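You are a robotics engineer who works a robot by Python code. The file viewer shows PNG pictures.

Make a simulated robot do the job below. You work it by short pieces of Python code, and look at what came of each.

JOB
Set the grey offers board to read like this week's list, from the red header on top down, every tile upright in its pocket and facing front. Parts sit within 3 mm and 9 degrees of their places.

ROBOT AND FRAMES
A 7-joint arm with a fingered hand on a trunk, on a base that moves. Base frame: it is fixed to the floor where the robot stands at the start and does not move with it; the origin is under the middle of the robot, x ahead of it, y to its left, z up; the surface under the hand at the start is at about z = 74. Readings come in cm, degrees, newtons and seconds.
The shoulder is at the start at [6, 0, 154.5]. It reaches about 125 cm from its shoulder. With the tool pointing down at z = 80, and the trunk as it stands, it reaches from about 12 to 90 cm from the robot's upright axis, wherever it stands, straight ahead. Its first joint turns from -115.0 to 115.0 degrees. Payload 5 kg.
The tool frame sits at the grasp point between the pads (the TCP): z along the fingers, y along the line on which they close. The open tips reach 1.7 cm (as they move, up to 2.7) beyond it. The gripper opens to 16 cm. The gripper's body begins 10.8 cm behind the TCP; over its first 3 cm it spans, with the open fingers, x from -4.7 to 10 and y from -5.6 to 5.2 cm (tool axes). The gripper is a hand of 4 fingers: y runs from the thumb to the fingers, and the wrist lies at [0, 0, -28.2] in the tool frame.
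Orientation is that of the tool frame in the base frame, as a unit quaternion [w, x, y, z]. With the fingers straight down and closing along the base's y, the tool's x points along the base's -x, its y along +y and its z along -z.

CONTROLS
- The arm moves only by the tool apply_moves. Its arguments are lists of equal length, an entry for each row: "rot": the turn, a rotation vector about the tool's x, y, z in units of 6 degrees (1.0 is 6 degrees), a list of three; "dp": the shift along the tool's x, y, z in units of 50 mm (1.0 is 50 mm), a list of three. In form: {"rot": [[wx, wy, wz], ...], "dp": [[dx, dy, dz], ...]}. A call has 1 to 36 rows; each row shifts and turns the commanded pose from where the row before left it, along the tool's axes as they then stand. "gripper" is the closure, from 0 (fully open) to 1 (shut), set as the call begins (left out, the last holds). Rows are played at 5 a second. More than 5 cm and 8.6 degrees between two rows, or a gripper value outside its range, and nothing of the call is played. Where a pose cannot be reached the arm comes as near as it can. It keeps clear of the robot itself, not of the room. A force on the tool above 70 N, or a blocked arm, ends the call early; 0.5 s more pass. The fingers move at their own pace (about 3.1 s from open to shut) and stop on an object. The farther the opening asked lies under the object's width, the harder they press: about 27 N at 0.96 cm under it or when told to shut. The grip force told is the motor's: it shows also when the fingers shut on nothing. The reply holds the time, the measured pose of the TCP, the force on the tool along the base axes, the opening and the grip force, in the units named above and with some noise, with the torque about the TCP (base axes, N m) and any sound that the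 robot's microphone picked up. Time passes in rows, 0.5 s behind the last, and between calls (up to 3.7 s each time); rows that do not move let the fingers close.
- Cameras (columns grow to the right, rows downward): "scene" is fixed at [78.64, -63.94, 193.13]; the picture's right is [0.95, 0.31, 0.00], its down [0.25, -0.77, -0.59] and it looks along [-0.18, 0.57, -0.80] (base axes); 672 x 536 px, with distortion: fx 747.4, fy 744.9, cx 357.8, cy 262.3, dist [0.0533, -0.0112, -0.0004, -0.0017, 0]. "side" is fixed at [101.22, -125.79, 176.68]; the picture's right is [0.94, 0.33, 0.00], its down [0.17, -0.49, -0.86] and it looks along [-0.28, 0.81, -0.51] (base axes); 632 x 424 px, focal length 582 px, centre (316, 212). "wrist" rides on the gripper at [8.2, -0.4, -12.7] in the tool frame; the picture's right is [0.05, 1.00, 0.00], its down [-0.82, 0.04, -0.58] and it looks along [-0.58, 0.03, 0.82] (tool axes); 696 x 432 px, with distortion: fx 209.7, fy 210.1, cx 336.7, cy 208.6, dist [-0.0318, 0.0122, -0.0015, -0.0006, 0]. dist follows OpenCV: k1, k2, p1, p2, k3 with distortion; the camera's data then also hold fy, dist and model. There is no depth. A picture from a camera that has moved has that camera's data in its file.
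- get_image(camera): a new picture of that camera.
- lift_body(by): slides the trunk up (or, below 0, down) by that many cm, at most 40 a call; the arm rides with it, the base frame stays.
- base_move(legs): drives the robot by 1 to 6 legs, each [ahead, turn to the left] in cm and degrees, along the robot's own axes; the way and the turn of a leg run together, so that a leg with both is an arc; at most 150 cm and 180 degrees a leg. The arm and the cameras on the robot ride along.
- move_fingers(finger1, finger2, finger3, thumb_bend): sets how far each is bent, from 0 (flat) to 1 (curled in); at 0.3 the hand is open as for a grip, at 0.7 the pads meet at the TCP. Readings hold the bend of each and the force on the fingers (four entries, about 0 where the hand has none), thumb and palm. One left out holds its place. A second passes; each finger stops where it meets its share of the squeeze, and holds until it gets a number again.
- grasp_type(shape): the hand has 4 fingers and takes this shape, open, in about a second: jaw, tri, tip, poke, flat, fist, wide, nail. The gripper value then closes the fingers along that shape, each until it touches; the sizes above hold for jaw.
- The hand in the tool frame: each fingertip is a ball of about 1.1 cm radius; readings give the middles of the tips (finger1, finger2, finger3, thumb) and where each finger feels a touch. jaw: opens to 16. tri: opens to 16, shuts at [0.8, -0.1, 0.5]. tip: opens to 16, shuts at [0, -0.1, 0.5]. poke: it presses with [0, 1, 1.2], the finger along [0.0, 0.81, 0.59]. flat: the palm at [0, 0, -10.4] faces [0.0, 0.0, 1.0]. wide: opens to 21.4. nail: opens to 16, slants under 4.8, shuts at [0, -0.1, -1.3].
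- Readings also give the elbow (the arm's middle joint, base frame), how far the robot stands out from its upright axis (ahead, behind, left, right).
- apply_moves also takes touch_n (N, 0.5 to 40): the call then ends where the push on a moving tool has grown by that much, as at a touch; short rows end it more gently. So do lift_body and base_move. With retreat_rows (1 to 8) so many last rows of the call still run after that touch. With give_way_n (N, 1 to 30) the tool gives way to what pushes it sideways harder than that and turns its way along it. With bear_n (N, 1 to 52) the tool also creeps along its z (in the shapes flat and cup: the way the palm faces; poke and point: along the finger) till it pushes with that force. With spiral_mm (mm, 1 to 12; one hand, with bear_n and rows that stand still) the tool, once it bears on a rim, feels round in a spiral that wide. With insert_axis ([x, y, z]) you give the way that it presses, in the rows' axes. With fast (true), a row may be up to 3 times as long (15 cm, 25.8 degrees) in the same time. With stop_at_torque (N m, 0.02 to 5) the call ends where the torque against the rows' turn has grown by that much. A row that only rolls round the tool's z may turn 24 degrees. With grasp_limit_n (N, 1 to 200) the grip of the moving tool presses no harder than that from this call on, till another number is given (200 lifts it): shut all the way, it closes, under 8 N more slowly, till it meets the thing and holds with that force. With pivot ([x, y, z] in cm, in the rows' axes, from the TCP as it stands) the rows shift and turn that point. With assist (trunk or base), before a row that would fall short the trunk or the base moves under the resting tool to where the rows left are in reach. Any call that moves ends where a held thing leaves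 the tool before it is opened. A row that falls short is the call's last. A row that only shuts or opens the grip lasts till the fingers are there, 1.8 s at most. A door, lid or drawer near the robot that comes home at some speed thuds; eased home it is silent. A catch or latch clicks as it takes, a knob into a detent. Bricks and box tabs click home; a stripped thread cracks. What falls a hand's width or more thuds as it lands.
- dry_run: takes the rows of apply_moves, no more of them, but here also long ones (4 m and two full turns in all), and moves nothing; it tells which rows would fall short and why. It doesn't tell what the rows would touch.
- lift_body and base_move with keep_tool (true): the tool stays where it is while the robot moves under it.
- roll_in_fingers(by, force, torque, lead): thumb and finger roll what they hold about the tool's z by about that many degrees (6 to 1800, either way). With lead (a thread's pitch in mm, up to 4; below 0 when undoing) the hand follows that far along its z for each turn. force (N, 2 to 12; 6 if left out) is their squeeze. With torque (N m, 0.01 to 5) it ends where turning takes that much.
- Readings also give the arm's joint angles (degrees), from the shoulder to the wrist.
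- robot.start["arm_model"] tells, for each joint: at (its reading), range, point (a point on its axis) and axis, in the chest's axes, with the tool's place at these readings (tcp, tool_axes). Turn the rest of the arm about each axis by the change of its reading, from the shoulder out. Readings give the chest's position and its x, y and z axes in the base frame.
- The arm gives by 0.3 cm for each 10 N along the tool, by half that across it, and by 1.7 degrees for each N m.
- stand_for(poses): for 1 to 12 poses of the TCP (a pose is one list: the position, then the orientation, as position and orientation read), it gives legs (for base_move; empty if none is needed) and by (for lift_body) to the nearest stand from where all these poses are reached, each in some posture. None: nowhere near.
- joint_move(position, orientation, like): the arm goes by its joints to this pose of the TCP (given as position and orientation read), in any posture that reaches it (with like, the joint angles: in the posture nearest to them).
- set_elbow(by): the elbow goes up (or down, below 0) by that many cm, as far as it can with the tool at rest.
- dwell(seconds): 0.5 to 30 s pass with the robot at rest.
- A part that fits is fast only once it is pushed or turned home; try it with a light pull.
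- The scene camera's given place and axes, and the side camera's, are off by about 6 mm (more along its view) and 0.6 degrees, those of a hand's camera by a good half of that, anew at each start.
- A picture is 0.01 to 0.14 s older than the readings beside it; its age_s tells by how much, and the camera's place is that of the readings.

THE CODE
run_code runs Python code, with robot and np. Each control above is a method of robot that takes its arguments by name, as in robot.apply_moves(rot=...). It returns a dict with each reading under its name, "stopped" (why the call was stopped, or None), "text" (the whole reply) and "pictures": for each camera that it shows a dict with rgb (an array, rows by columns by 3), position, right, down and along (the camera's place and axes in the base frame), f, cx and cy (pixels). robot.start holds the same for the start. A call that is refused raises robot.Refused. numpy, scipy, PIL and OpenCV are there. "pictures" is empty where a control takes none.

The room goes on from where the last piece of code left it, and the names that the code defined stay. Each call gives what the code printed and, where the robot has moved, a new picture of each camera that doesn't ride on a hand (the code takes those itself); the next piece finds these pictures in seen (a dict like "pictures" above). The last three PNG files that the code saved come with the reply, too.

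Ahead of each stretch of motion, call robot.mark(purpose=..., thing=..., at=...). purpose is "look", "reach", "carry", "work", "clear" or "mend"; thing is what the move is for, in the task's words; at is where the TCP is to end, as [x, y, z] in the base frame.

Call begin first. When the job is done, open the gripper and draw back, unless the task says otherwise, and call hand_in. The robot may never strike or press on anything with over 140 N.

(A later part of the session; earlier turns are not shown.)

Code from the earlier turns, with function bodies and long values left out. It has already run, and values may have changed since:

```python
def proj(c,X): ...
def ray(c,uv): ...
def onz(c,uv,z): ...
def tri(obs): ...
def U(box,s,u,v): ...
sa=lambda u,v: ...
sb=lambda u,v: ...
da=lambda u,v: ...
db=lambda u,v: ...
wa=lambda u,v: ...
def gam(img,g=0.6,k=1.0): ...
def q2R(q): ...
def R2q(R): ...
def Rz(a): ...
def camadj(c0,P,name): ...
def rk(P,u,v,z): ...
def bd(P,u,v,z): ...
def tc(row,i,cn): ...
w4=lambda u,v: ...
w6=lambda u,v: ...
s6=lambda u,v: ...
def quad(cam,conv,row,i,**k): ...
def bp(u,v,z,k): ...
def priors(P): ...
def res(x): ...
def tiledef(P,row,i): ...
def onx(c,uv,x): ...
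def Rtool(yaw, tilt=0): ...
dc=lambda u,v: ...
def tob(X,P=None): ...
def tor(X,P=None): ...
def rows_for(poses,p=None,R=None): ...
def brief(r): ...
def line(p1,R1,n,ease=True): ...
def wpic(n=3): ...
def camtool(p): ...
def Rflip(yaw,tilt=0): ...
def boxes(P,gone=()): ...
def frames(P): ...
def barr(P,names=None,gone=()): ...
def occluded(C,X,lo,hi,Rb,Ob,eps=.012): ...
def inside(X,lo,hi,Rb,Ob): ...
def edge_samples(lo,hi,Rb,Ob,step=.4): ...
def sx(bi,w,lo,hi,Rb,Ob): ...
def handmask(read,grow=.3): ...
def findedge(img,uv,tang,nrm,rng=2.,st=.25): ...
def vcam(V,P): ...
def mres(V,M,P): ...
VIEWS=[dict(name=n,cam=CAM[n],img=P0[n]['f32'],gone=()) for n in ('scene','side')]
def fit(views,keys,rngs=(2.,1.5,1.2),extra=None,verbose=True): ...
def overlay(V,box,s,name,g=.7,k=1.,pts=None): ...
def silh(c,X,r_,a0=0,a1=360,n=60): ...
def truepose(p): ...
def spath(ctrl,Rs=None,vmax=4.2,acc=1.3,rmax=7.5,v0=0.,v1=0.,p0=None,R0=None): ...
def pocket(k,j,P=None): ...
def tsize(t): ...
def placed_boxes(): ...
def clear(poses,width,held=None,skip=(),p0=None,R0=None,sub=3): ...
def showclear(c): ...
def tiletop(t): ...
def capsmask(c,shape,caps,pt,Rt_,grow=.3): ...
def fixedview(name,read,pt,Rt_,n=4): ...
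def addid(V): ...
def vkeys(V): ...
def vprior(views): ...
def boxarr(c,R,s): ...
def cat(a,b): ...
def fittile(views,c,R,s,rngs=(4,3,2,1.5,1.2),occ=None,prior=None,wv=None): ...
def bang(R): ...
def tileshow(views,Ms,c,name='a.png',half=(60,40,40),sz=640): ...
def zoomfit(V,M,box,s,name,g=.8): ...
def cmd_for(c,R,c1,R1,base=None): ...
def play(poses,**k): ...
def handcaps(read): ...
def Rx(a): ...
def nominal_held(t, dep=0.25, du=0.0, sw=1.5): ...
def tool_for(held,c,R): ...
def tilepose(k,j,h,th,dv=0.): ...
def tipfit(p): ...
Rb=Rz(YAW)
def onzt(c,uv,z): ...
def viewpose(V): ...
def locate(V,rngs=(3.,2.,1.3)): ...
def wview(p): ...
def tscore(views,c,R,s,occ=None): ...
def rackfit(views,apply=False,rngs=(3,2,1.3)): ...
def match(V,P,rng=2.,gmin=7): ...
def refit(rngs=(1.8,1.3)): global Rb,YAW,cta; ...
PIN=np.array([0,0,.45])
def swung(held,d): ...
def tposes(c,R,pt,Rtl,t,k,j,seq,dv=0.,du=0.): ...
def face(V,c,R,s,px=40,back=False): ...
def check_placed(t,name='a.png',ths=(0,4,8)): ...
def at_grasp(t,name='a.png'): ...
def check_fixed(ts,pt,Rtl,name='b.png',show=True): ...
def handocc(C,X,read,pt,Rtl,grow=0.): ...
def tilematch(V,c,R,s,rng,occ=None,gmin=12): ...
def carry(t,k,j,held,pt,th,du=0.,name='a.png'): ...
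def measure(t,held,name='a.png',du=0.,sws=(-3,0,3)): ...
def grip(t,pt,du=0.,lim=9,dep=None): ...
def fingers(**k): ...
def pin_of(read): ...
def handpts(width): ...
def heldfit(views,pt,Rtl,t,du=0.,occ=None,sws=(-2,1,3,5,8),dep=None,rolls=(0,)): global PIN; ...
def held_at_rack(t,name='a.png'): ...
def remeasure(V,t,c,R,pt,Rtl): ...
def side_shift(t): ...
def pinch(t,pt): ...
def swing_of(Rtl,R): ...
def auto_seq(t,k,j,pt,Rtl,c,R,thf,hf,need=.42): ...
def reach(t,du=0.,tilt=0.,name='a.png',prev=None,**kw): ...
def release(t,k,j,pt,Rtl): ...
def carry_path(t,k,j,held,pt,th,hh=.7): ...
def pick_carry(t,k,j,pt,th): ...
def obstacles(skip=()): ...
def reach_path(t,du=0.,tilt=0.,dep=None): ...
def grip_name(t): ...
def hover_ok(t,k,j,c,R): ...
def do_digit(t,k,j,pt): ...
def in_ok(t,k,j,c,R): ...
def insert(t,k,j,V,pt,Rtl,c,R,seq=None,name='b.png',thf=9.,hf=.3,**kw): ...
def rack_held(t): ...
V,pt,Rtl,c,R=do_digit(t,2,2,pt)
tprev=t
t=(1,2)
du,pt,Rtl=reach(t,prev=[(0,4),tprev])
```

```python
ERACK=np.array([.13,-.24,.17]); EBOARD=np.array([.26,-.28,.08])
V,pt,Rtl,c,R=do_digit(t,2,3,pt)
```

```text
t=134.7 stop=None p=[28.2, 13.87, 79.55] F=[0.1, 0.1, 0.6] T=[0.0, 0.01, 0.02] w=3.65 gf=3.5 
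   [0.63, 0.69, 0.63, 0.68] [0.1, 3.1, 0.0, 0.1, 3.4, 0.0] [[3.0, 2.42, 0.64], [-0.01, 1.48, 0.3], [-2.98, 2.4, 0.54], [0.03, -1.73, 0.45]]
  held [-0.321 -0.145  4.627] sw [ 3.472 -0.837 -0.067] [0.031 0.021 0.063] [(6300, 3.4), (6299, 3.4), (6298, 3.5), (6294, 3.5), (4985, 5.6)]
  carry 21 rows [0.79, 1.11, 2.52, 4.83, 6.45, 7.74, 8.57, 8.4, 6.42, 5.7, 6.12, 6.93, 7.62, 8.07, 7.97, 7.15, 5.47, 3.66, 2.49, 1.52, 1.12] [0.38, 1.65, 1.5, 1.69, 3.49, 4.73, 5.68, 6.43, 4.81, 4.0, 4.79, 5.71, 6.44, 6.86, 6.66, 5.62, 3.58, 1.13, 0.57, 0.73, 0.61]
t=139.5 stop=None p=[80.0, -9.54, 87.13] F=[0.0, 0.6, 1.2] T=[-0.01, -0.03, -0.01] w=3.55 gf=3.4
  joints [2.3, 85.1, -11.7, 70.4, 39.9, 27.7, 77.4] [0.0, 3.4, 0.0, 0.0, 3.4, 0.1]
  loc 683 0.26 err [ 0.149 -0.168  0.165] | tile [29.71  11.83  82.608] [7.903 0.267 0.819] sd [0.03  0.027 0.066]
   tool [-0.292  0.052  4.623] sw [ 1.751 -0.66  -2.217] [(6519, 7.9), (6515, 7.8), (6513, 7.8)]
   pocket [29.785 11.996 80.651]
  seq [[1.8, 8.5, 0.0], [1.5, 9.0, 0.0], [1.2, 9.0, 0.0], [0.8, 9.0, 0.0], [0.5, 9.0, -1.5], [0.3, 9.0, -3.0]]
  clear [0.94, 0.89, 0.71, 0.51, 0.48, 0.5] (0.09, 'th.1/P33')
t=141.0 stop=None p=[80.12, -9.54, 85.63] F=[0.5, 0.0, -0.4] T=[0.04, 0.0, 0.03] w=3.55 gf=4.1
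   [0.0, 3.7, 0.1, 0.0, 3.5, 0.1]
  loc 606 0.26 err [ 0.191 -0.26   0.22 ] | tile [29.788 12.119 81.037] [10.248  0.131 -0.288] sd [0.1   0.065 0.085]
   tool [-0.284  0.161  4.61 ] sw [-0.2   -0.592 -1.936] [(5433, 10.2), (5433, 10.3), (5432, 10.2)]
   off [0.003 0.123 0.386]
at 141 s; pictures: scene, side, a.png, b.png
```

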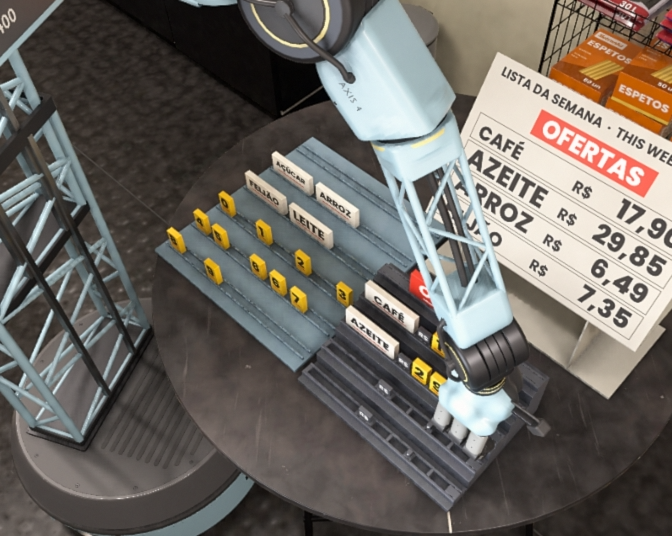

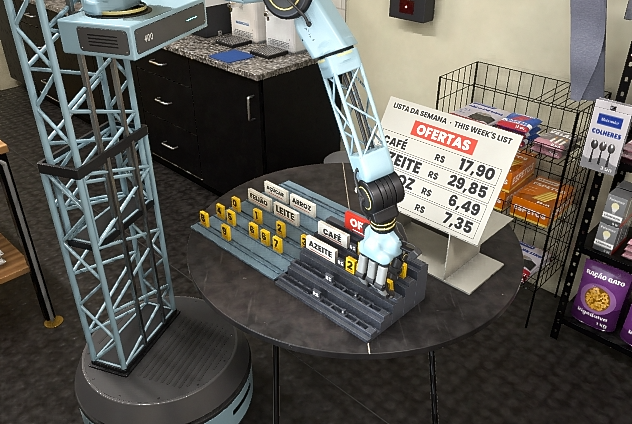

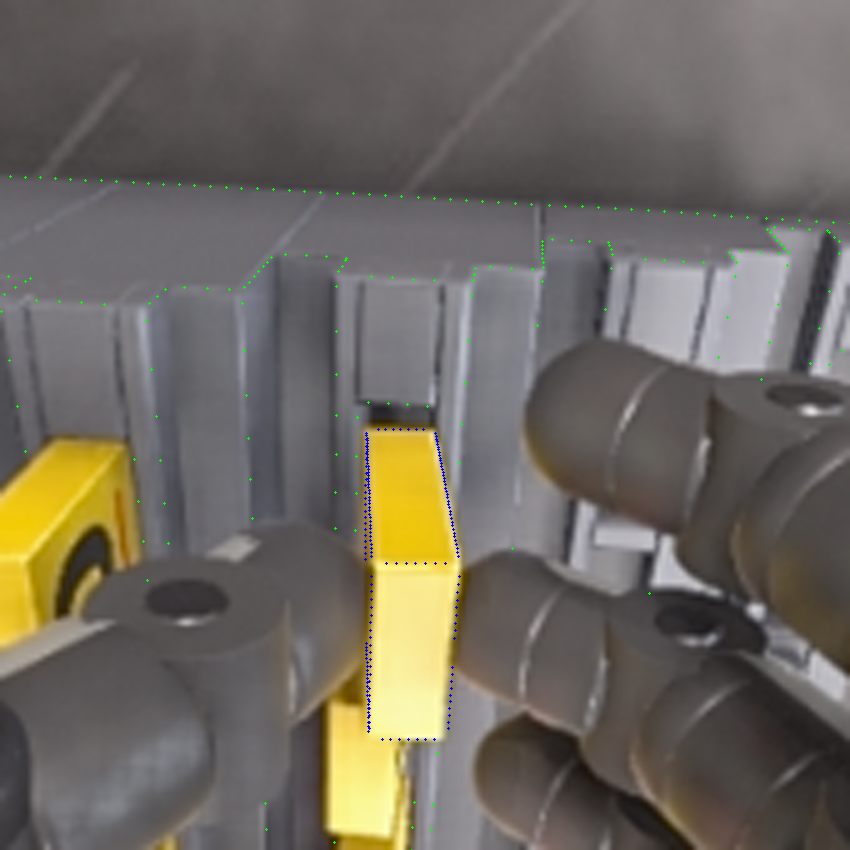

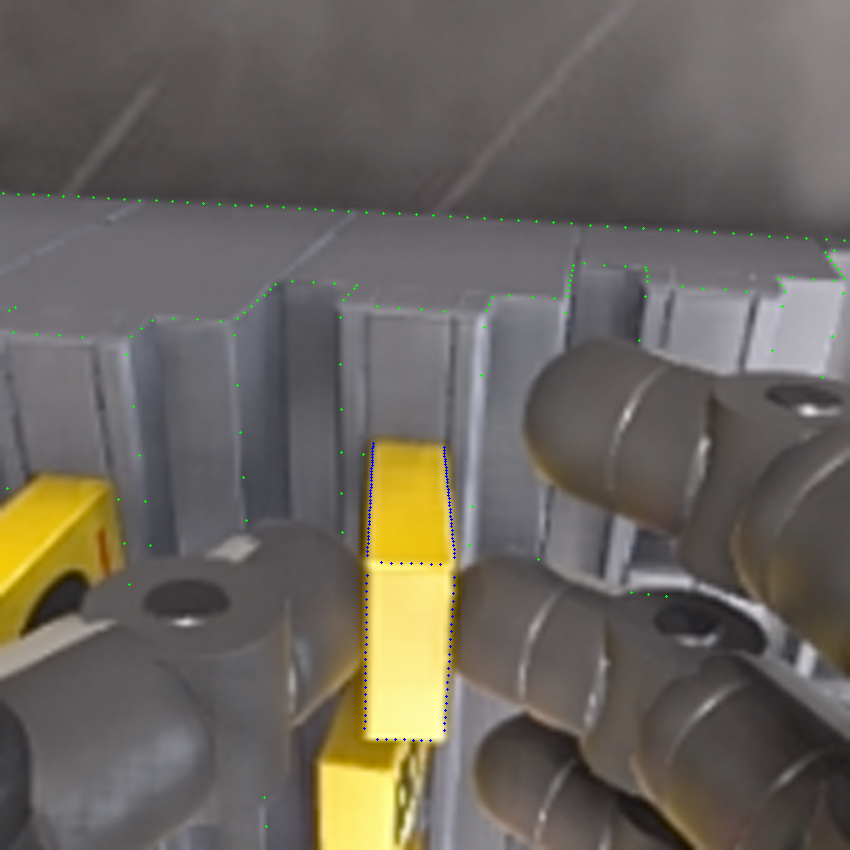

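```python
in_ok(t,2,3,c,R); release(t,2,3,pt,Rtl); tprev=t; t=(4,1)
du,pt,Rtl=reach(t,0.,4.,prev=[(2,1),tprev],gripper=1-2.5/16)
```

```text
open clearance (0.21, 'th.1/P33')
t=142.3 stop=None p=[80.14, -9.54, 85.61] F=[0.1, -0.5, -0.4] T=[0.03, -0.05, 0.0] w=4.31 gf=0.1 
   [0.63, 0.65, 0.63, 0.64] [0.0, 0.1, 0.0, 0.1, 0.1, 0.1] [[3.0, 2.42, 0.64], [-0.05, 2.19, 0.54], [-2.98, 2.4, 0.54], [0.07, -2.49, 0.42]]
  reach 21 [-0.11  0.45  1.22  2.7   3.95  4.53  4.36  3.19  1.89  1.98  2.15  2.32  5.09  8.08  7.29  6.04  4.83  3.36  2.12  1.67  1.52]
t=146.9 stop=None p=[42.26, 31.28, 79.34] F=[0.0, 1.0, -0.5] T=[-0.01, -0.01, 0.02] w=2.49 gf=0.1
  joints [-10.7, 92.9, 26.7, 104.4, 51.4, -30.2, 76.2] [[2.93, 2.25, 0.57], [0.08, 2.31, 0.56], [-2.95, 2.32, 0.56], [0.07, -2.49, 0.42]]
grasp off [ 0.041  0.036 -0.507] err [ 0.171 -0.204  0.063] rot [ 0.087  0.297 -0.205] 466 0.16
  placed digit tile 0 off [0.01 0.01 0.09] ang [-0.9  0.   0.3]
  placed digit tile 5 off [0.06 0.07 0.11] ang [0.5 0.3 0.5]
at 147 s; pictures: scene, side, a.png, b.png
```

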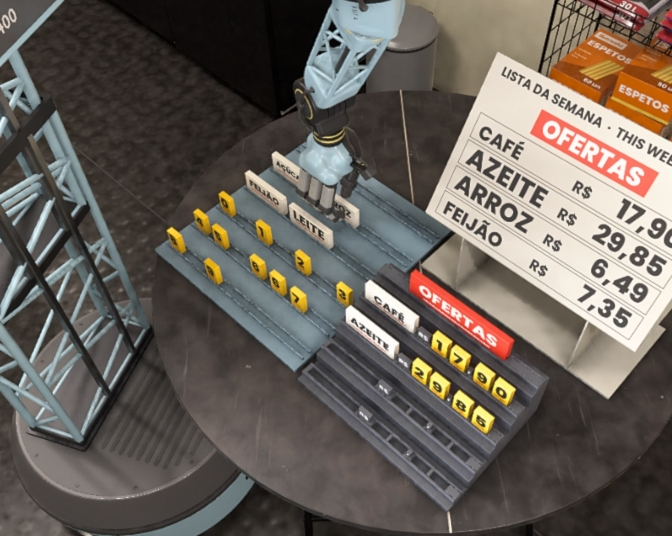

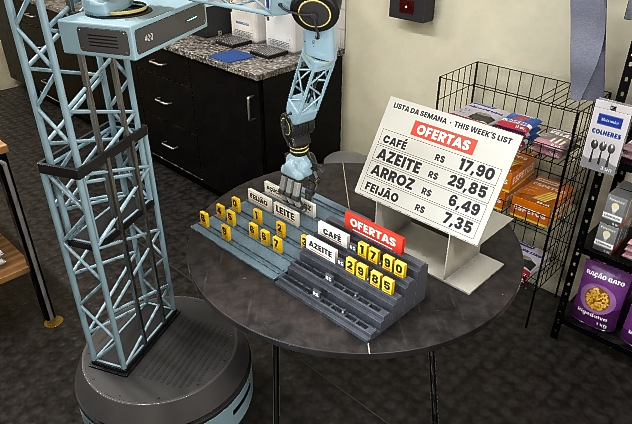

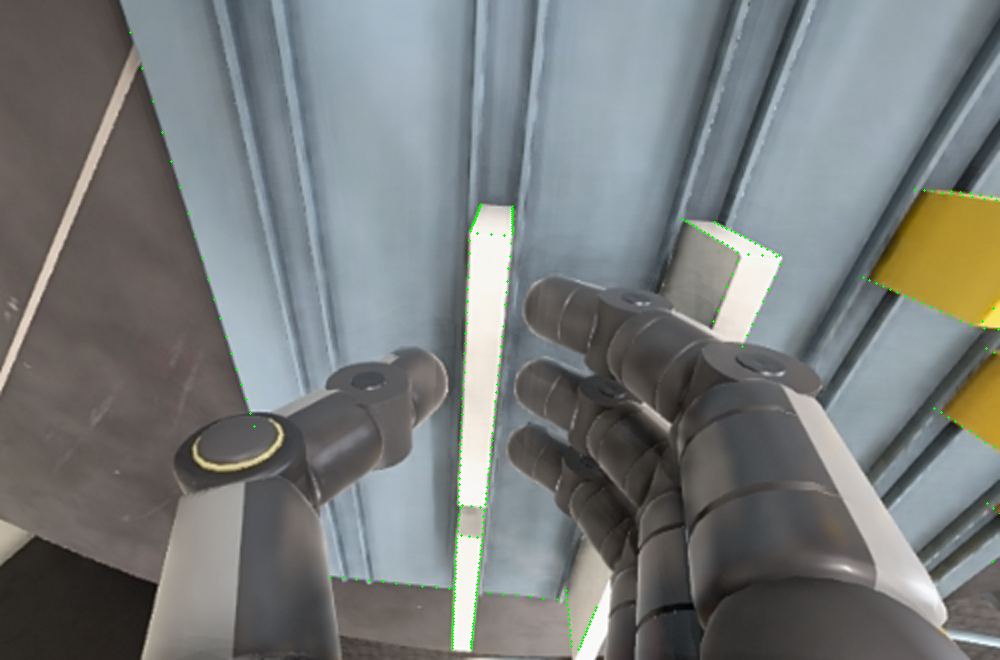

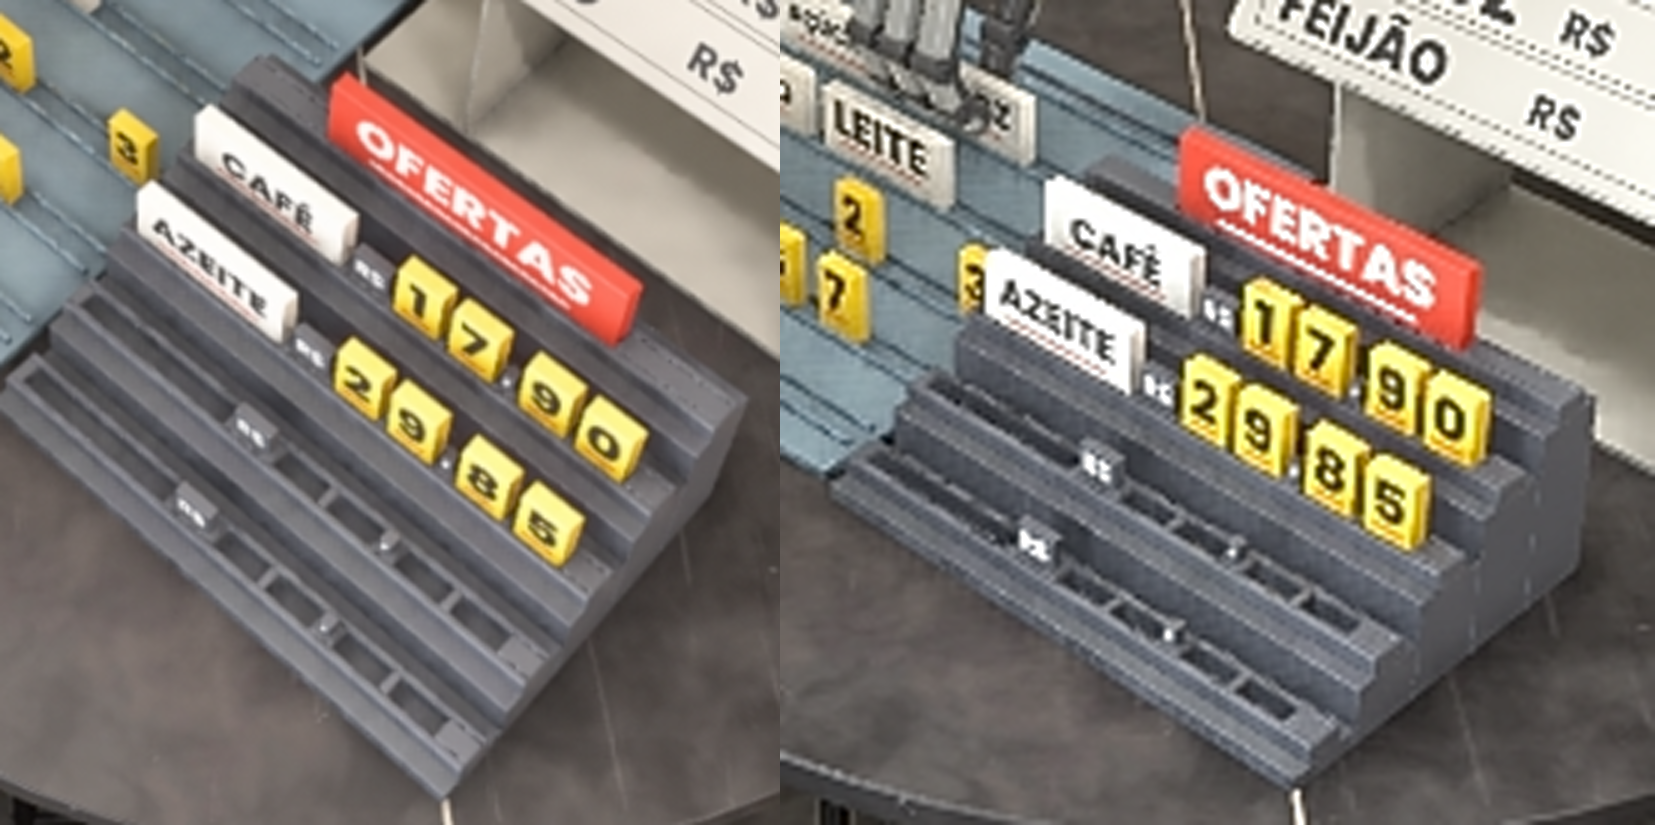

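```python
EBOARD=np.array([.2,-.22,.1])
def do_name(t,k):
    r=grip_name(t); assert r['finger forces'][4]>2.5
    held,pt,Rtl=held_at_rack(t,None); assert abs(held[0][2]-4.5)<.35
    V,pt,Rtl,c,R=carry(t,k,'n',swung(held,1.),pt,9.5); hover_ok(t,k,'n',c,R)
    return insert(t,k,'n',V,pt,Rtl,c,R)
V,pt,Rtl,c,R=do_name(t,1)
```

```text
t=148.4 stop=None p=[42.26, 31.27, 79.35] F=[-0.5, -0.4, -0.3] T=[-0.05, 0.02, 0.01] w=0.96 gf=8.1
   [2.6, 2.1, 2.2, 0.0, 6.3, 0.0] [[2.96, 1.55, 0.62], [0.03, 1.49, 0.61], [-2.99, 1.51, 0.62], [0.04, -1.56, 0.36]]
  held [-0.028  0.179  4.499] sw [-1.838  0.026  0.003] [0.024 0.034 0.032] [(12636, 2.2), (12488, 1.7), (12483, 1.7), (12470, 1.7), (12452, 2.2)]
  carry 18 rows [1.96, 2.44, 3.74, 5.4, 6.24, 6.89, 7.88, 7.16, 5.4, 5.2, 5.07, 5.69, 5.62, 4.84, 3.37, 2.34, 1.66, 1.39] [0.33, 1.52, 2.45, 3.59, 4.77, 4.53, 5.14, 4.87, 3.33, 1.86, 1.92, 2.96, 4.21, 4.59, 2.8, 0.97, 0.74, 0.61]
t=152.5 stop=None p=[56.72, -4.25, 84.48] F=[0.3, -0.3, -1.1] T=[0.0, -0.03, -0.02] w=0.92 gf=7.6
  joints [24.5, 82.2, 14.3, 105.6, 27.4, -8.8, 65.4] [2.5, 1.6, 2.5, 0.0, 6.6, 0.1]
  loc 342 0.29 err [ 0.159 -0.256  0.057] | tile [ 6.391  7.145 79.916] [9.391 0.838 0.384] sd [0.025 0.031 0.041]
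   tool [-0.031  0.082  4.514] sw [-0.525 -0.653 -0.447] [(12763, 9.4), (12738, 9.4), (12714, 9.3)]
   pocket [ 6.45   7.185 78.043]
  seq [[1.7, 9.4, 0.0], [1.5, 9.4, 0.0], [1.2, 9.4, 0.0], [0.8, 9.4, 0.0], [0.3, 9.0, 0.0]]
  clear [1.23, 1.16, 0.99, 0.8, 0.48] (0.05, 'th.1/P2n')
t=154.1 stop=None p=[56.79, -3.94, 82.72] F=[-0.2, 1.1, 0.3] T=[-0.02, 0.02, 0.04] w=0.94 gf=8.6
   [2.3, 1.6, 2.8, 0.1, 7.1, 0.0]
  loc 322 0.3 err [ 0.202 -0.238  0.066] | tile [ 6.449  7.301 78.389] [8.978 0.154 0.049] sd [0.048 0.036 0.056]
   tool [-0.056  0.09   4.477] sw [-0.788 -0.95  -0.408] [(12329, 9.0), (12328, 9.0), (12325, 8.9)]
   off [-0.001  0.116  0.346]
at 154 s; pictures: scene, side, a.png, b.png
```

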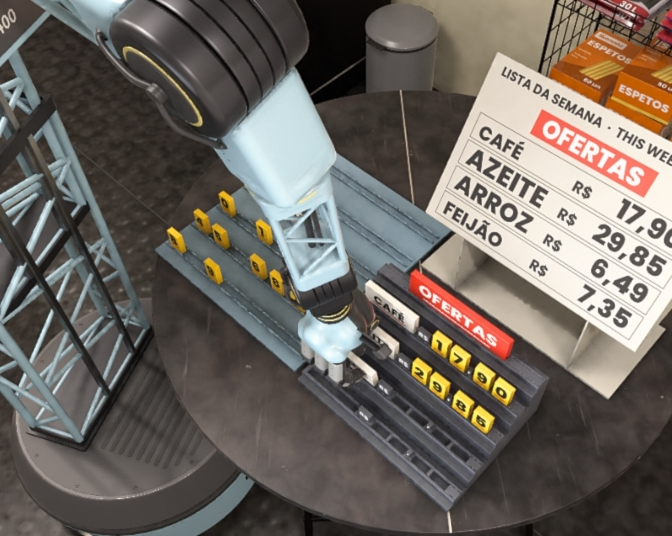

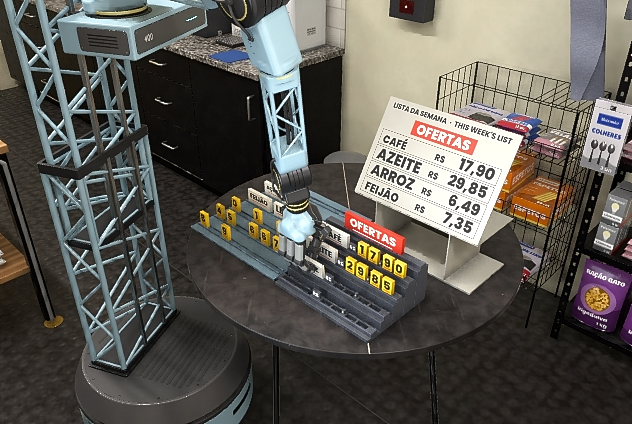

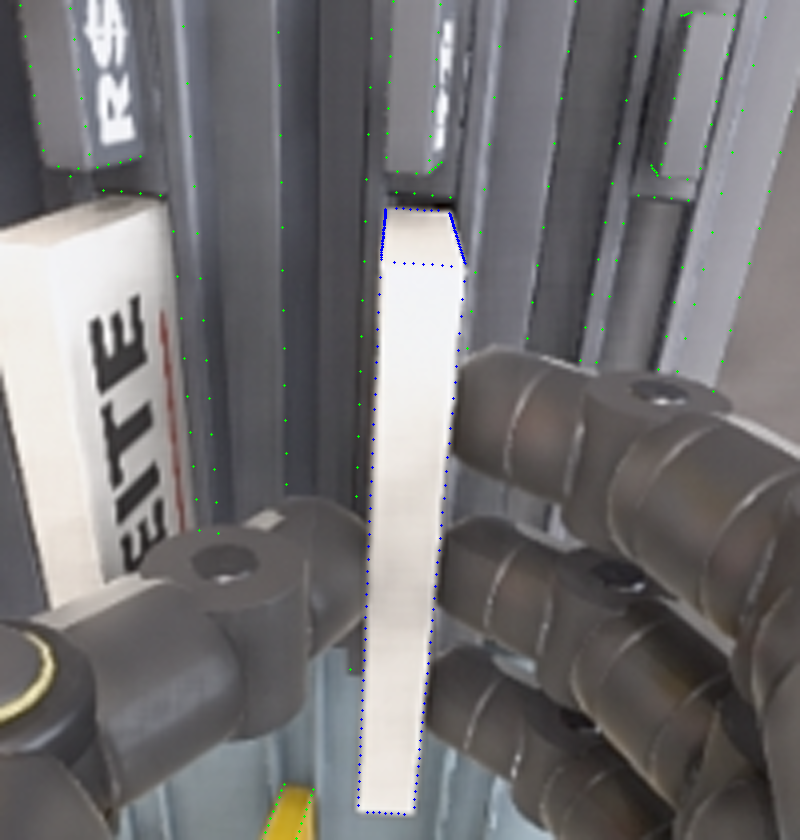

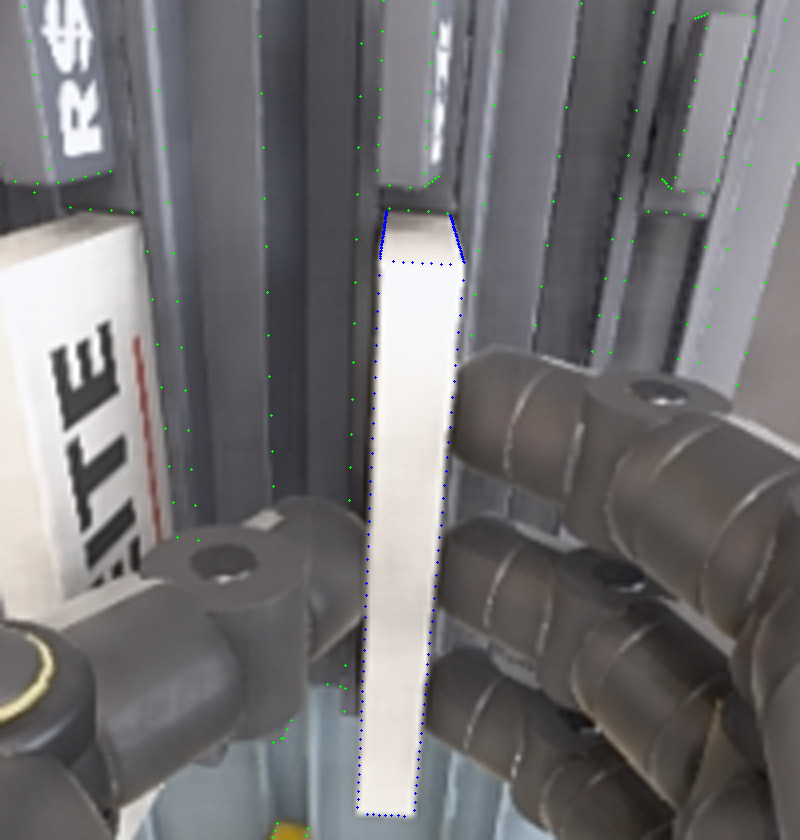

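```python
in_ok(t,1,'n',c,R); VIEWS.append(V); release(t,1,'n',pt,Rtl); tprev=t; t=(1,4)
du,pt,Rtl=reach(t,prev=[(4,2),tprev],grasp_limit_n=9)
```

```text
open clearance (0.06, 'th.1/P2n')
t=155.3 stop=None p=[56.8, -3.98, 82.71] F=[0.1, -0.4, 0.5] T=[0.03, -0.02, 0.0] w=4.1 gf=0.2 
   [0.64, 0.64, 0.64, 0.64] [0.0, 0.0, 0.1, 0.0, 0.4, 0.1] [[3.01, 2.2, 0.74], [0.02, 2.31, 0.51], [-3.01, 2.33, 0.63], [-0.01, -2.5, 0.38]]
  reach 13 [-0.16  0.4   1.02  1.48  1.6   2.7   4.6   3.89  3.38  1.79  0.63  0.47  0.47]
t=158.3 stop=None p=[38.04, 9.63, 79.44] F=[-0.2, 0.9, 0.4] T=[0.01, -0.05, 0.0] w=4.28 gf=0.2
  joints [10.1, 94.0, 18.7, 116.7, 33.5, -35.8, 75.6] [[3.01, 2.46, 0.7], [-0.01, 2.34, 0.6], [-2.98, 2.41, 0.51], [-0.01, -2.5, 0.38]]
grasp off [-0.035  0.061 -0.464] err [ 0.095 -0.179  0.106] rot [-0.148 -0.157 -0.209] 631 0.2
  placed AZEITE tile off [-0.05  0.    0.11] ang [-1.2  0.9  0.3]
  placed ARROZ tile off [-0.02  0.03  0.13] ang [-0.9  1.   0.6]
at 158 s; pictures: scene, side, a.png, b.png
```

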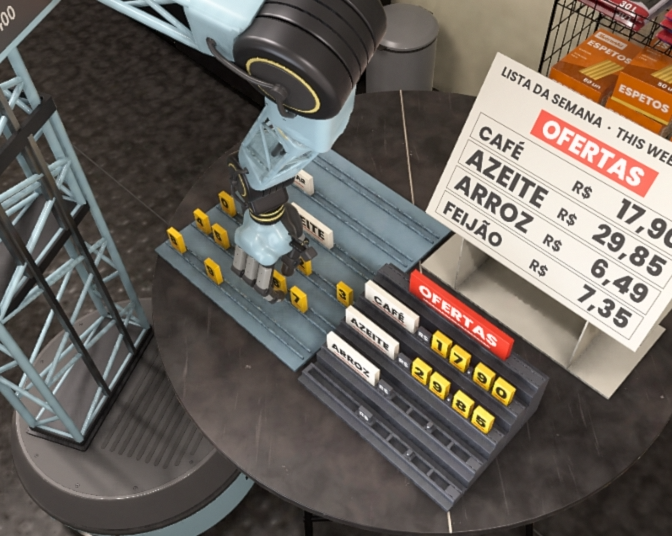

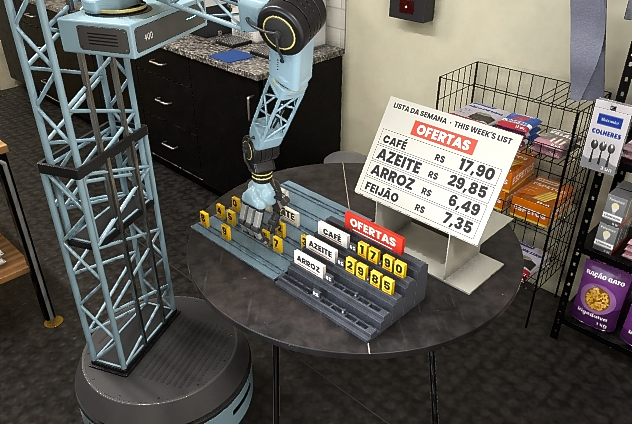

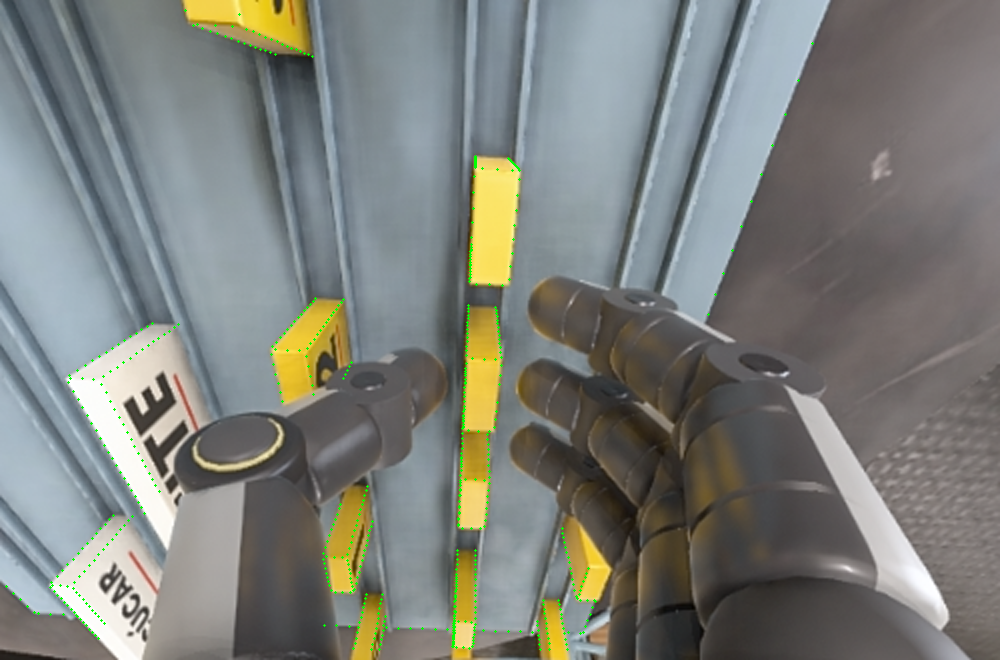

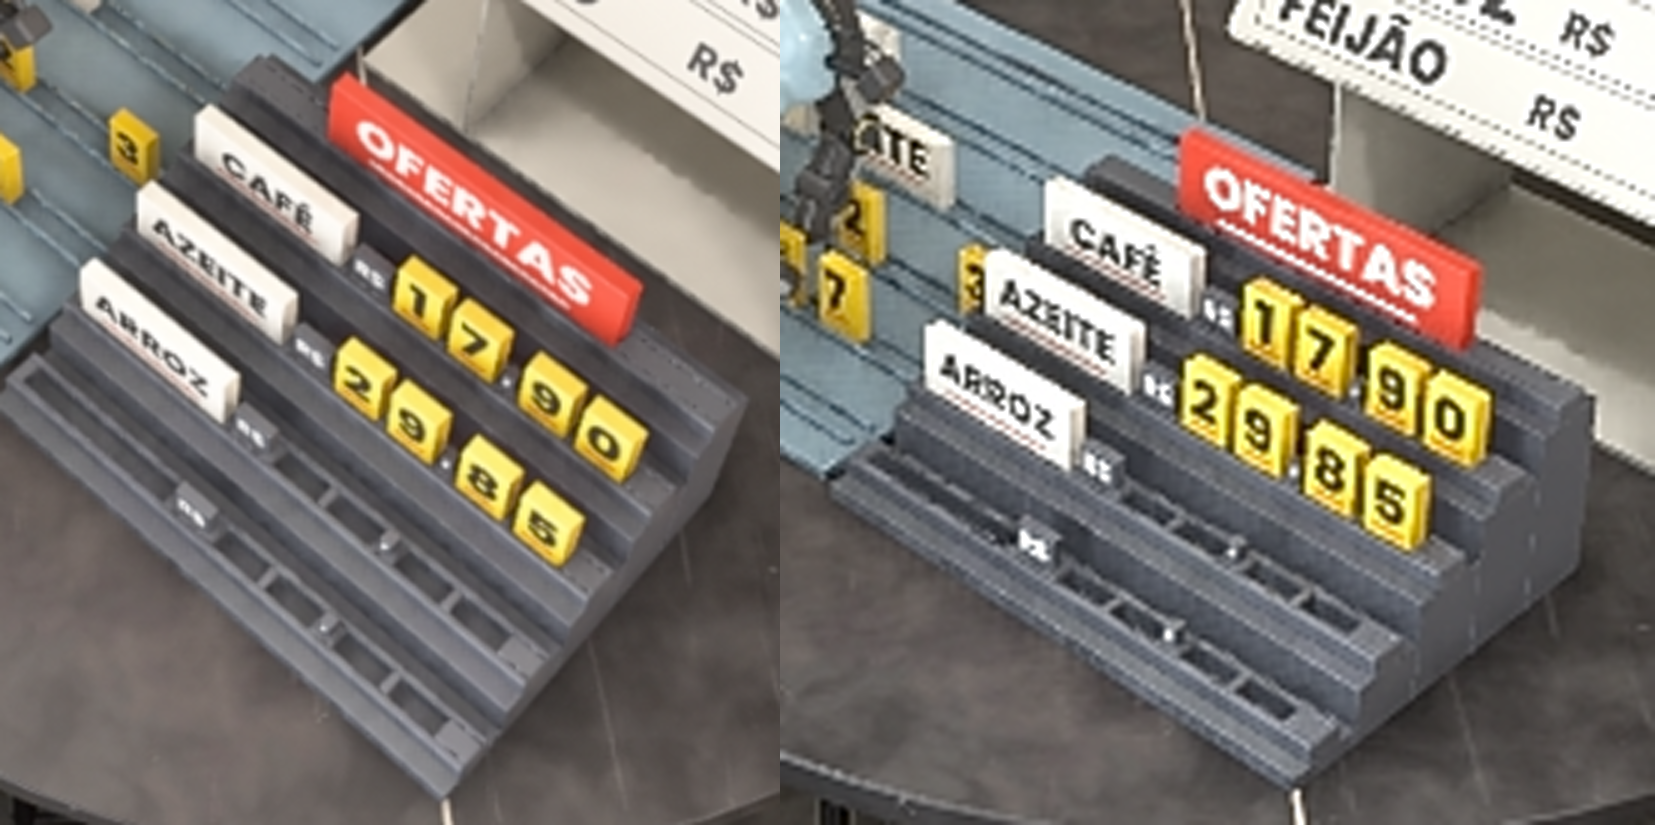

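```python
ERACK=np.array([.12,-.18,.13])
V,pt,Rtl,c,R=do_digit(t,1,1,pt)
```

```text
t=159.5 stop=None p=[38.05, 9.64, 79.47] F=[0.4, 0.4, -0.3] T=[0.05, 0.02, 0.02] w=3.67 gf=2.9 
   [0.63, 0.69, 0.63, 0.68] [0.0, 3.6, 0.1, 0.0, 3.8, 0.1] [[3.01, 2.46, 0.7], [-0.06, 1.32, 0.41], [-2.98, 2.41, 0.51], [0.0, -1.78, 0.5]]
  held [-0.043  0.137  4.595] sw [-0.969 -0.627 -0.126] [0.106 0.051 0.084] [(5584, -1.1), (5328, -1.1), (5318, -1.0), (4808, 2.1), (4026, 5.1)]
  carry 16 rows [0.9, 0.95, 2.23, 4.53, 6.02, 6.14, 4.59, 4.02, 4.86, 5.67, 5.83, 4.61, 3.24, 2.23, 1.56, 1.28] [0.38, 1.61, 1.51, 1.51, 3.16, 4.4, 2.88, 2.21, 3.32, 4.24, 4.06, 4.12, 3.55, 1.43, 0.57, 0.57]
t=163.4 stop=None p=[69.95, -10.55, 84.47] F=[-1.2, 0.0, -1.3] T=[0.02, -0.01, 0.0] w=3.49 gf=4.8
  joints [13.7, 82.8, 1.0, 85.4, 36.2, 12.4, 67.6] [0.1, 5.1, 0.1, 0.1, 4.9, 0.0]
  loc 537 0.29 err [ 0.185 -0.368  0.069] | tile [21.107  6.793 79.899] [ 9.753  0.858 -0.72 ] sd [0.028 0.029 0.062]
   tool [-0.058  0.079  4.565] sw [ 1.332 -0.873 -0.779] [(6370, 9.8), (6368, 9.7), (6362, 9.7)]
   pocket [21.159  7.185 78.043]
  seq [[1.7, 9.8, 0.0], [1.5, 9.8, 0.0], [1.2, 9.8, 0.0], [0.8, 9.8, 0.0], [0.3, 9.0, -2.5]]
  clear [1.06, 0.99, 0.81, 0.62, 0.46] (0.03, 'th.1/P21')
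t=164.8 stop=None p=[70.15, -10.11, 82.83] F=[-1.0, -0.4, 2.1] T=[0.01, -0.05, -0.02] w=3.49 gf=5.4
   [0.1, 5.3, 0.0, 0.0, 5.4, 0.0]
  loc 540 0.31 err [ 0.163 -0.363  0.027] | tile [21.027  7.327 78.324] [ 9.472  1.033 -0.064] sd [0.104 0.061 0.085]
   tool [-0.136  0.22   4.545] sw [-0.798 -1.866 -0.507] [(5015, 9.5), (4989, 9.5), (4988, 9.5)]
   off [-0.133  0.142  0.281]
at 165 s; pictures: scene, side, a.png, b.png
```

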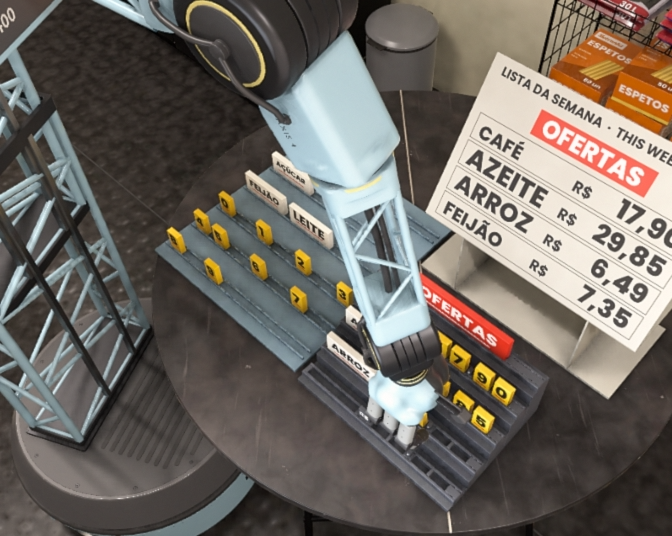

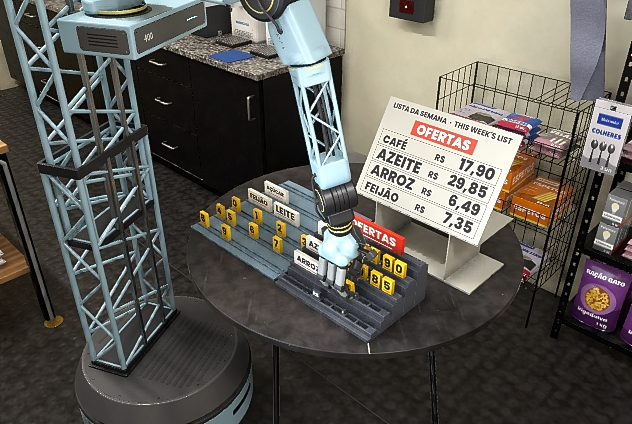

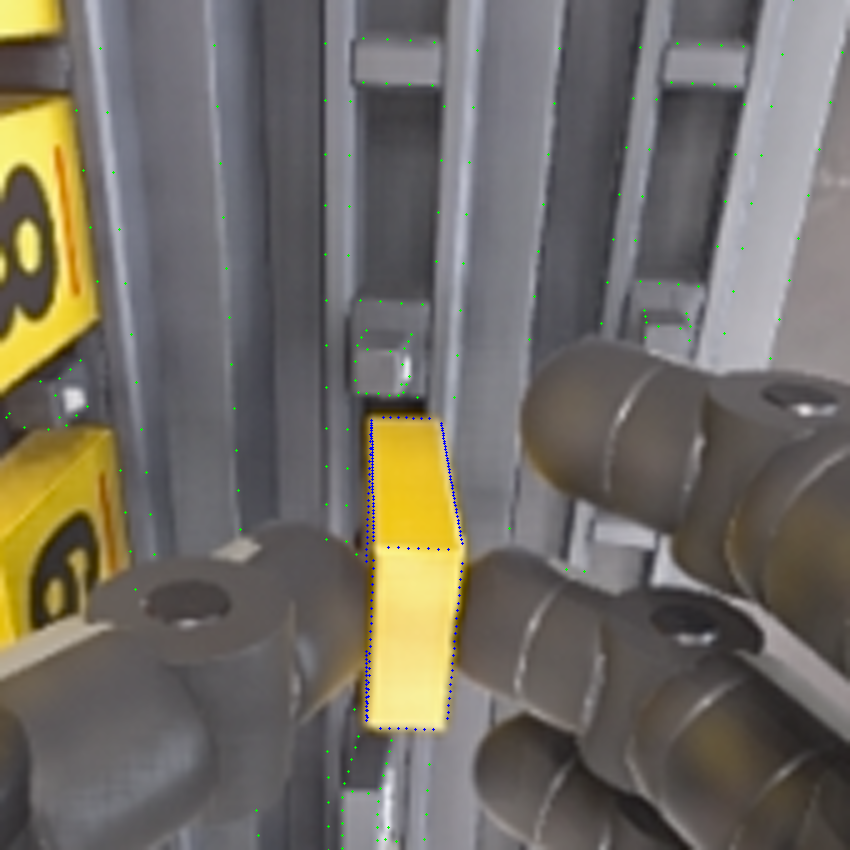

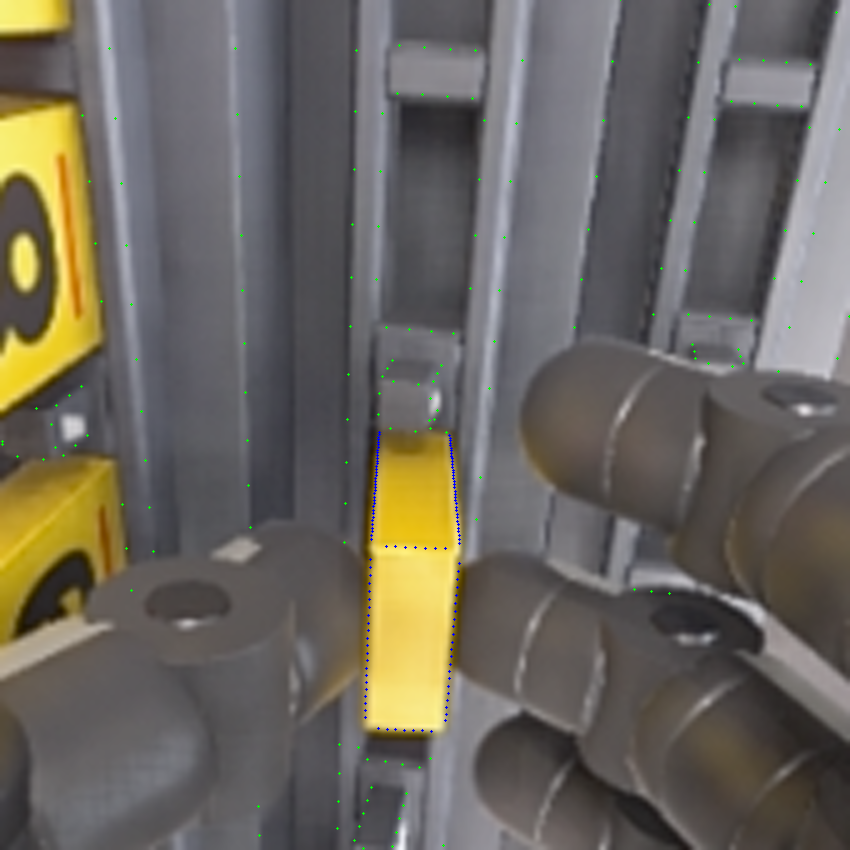

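```python
def insert(t,k,j,V,pt,Rtl,c,R,seq=None,name='b.png',thf=9.,hf=.32,**kw):
    seq=seq or auto_seq(t,k,j,pt,Rtl,c,R,thf,hf,need=.5); print('  seq',np.round(seq,1).tolist())
    ps,tr=tposes(c,R,pt,Rtl,t,k,j,seq,dv=0.02,du=-.005)
    print('  clear',[a[0][0] for a in clear(tr,.9,p0=pt,R0=Rtl,sub=1)],clear(tr[-1:],2.,p0=tr[-1][0],R0=tr[-1][1])[0][0])
    r=play(ps,touch_n=4.5,**kw); print('  ',r['finger forces'])
    held=swung(((c-pt)@Rtl,Rtl.T@R,tsize(t)),seq[-1][2]*.7)
    out=measure(t,held,name); print('   off',tob(out[3])-pocket(k,j)); return out
in_ok(t,1,1,c,R); VIEWS.append(V); refit((1.8,1.3)); release(t,1,1,pt,Rtl); tprev=t; t=(1,0)
du,pt,Rtl=reach(t,prev=[(0,3),tprev])
```

```text
rx=10.50; ry=11.35; rth=-25.10; rW=40.11; rD=44.06; rz=74.80; t=1.18; dw=3.02; dz=79.88; nw=11.05; nz=79.87; hw=20.05; hz=80.85; v0=3.48; du0=3.55; dup=5.52; nu0=7.07; nup=13.03; hu=20.09; bx=48.08; by=-7.37; bth=-25.08; bW=33.58; sd=4.81; sh=2.61; bz=75.42; rv0=1.20; rv1=3.49; rh=1.24; pv0=1.65; pv1=3.10; nL=0.82; nR=12.08; pw=3.22; p0=17.40; p1=21.16; p2=26.00; p3=29.80; hL=6.61; hR=26.88; wristtx=-0.16; wristty=0.30; wristtz=-0.17; wristwx=0.20; wristwy=0.14; wristwz=0.35; v1=10.00; v2=16.53; v3=24.06; v4=31.58; v5=39.61; sL=12.68; sR=15.23; sH=3.26; sv0=2.05; sv1=2.77; cL=23.19; cR=23.93; cH=2.47; cv0=1.99; cv1=2.76
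  open clearance (0.02, 'th.1/P21')
t=165.6 stop=None p=[70.16, -9.93, 82.79] F=[-0.3, 0.2, -0.7] T=[0.02, 0.0, 0.03] w=4.14 gf=0.0 
   [0.63, 0.64, 0.63, 0.64] [0.0, 0.0, 0.1, 0.0, 0.0, 0.0] [[3.01, 2.46, 0.7], [0.03, 2.12, 0.46], [-2.98, 2.41, 0.51], [-0.04, -2.26, 0.39]]
  reach 20 [-0.27  0.28  0.96  1.91  2.72  2.7   2.5   2.35  4.22  6.7   6.83  6.27  5.8   5.45  4.61  3.86  2.04  0.7   0.6   0.64]
t=170.1 stop=None p=[18.01, 19.06, 79.29] F=[0.8, -0.1, 0.1] T=[-0.03, 0.01, -0.03] w=4.23 gf=0.1
  joints [2.7, 110.5, 26.0, 125.3, 27.9, -60.9, 88.1] [[3.01, 2.46, 0.7], [0.05, 2.55, 0.66], [-2.98, 2.41, 0.51], [0.03, -2.47, 0.38]]
grasp off [-0.089 -0.002 -0.482] err [ 0.031 -0.182  0.048] rot [ 0.068  0.265 -0.071] 358 0.26
  placed digit tile 9 off [0.03 0.03 0.1 ] ang [-0.1  0.1  0.4]
  placed digit tile 6 off [0.04 0.05 0.1 ] ang [-0.3  0.   0.6]
at 170 s; pictures: scene, side, a.png, b.png
```

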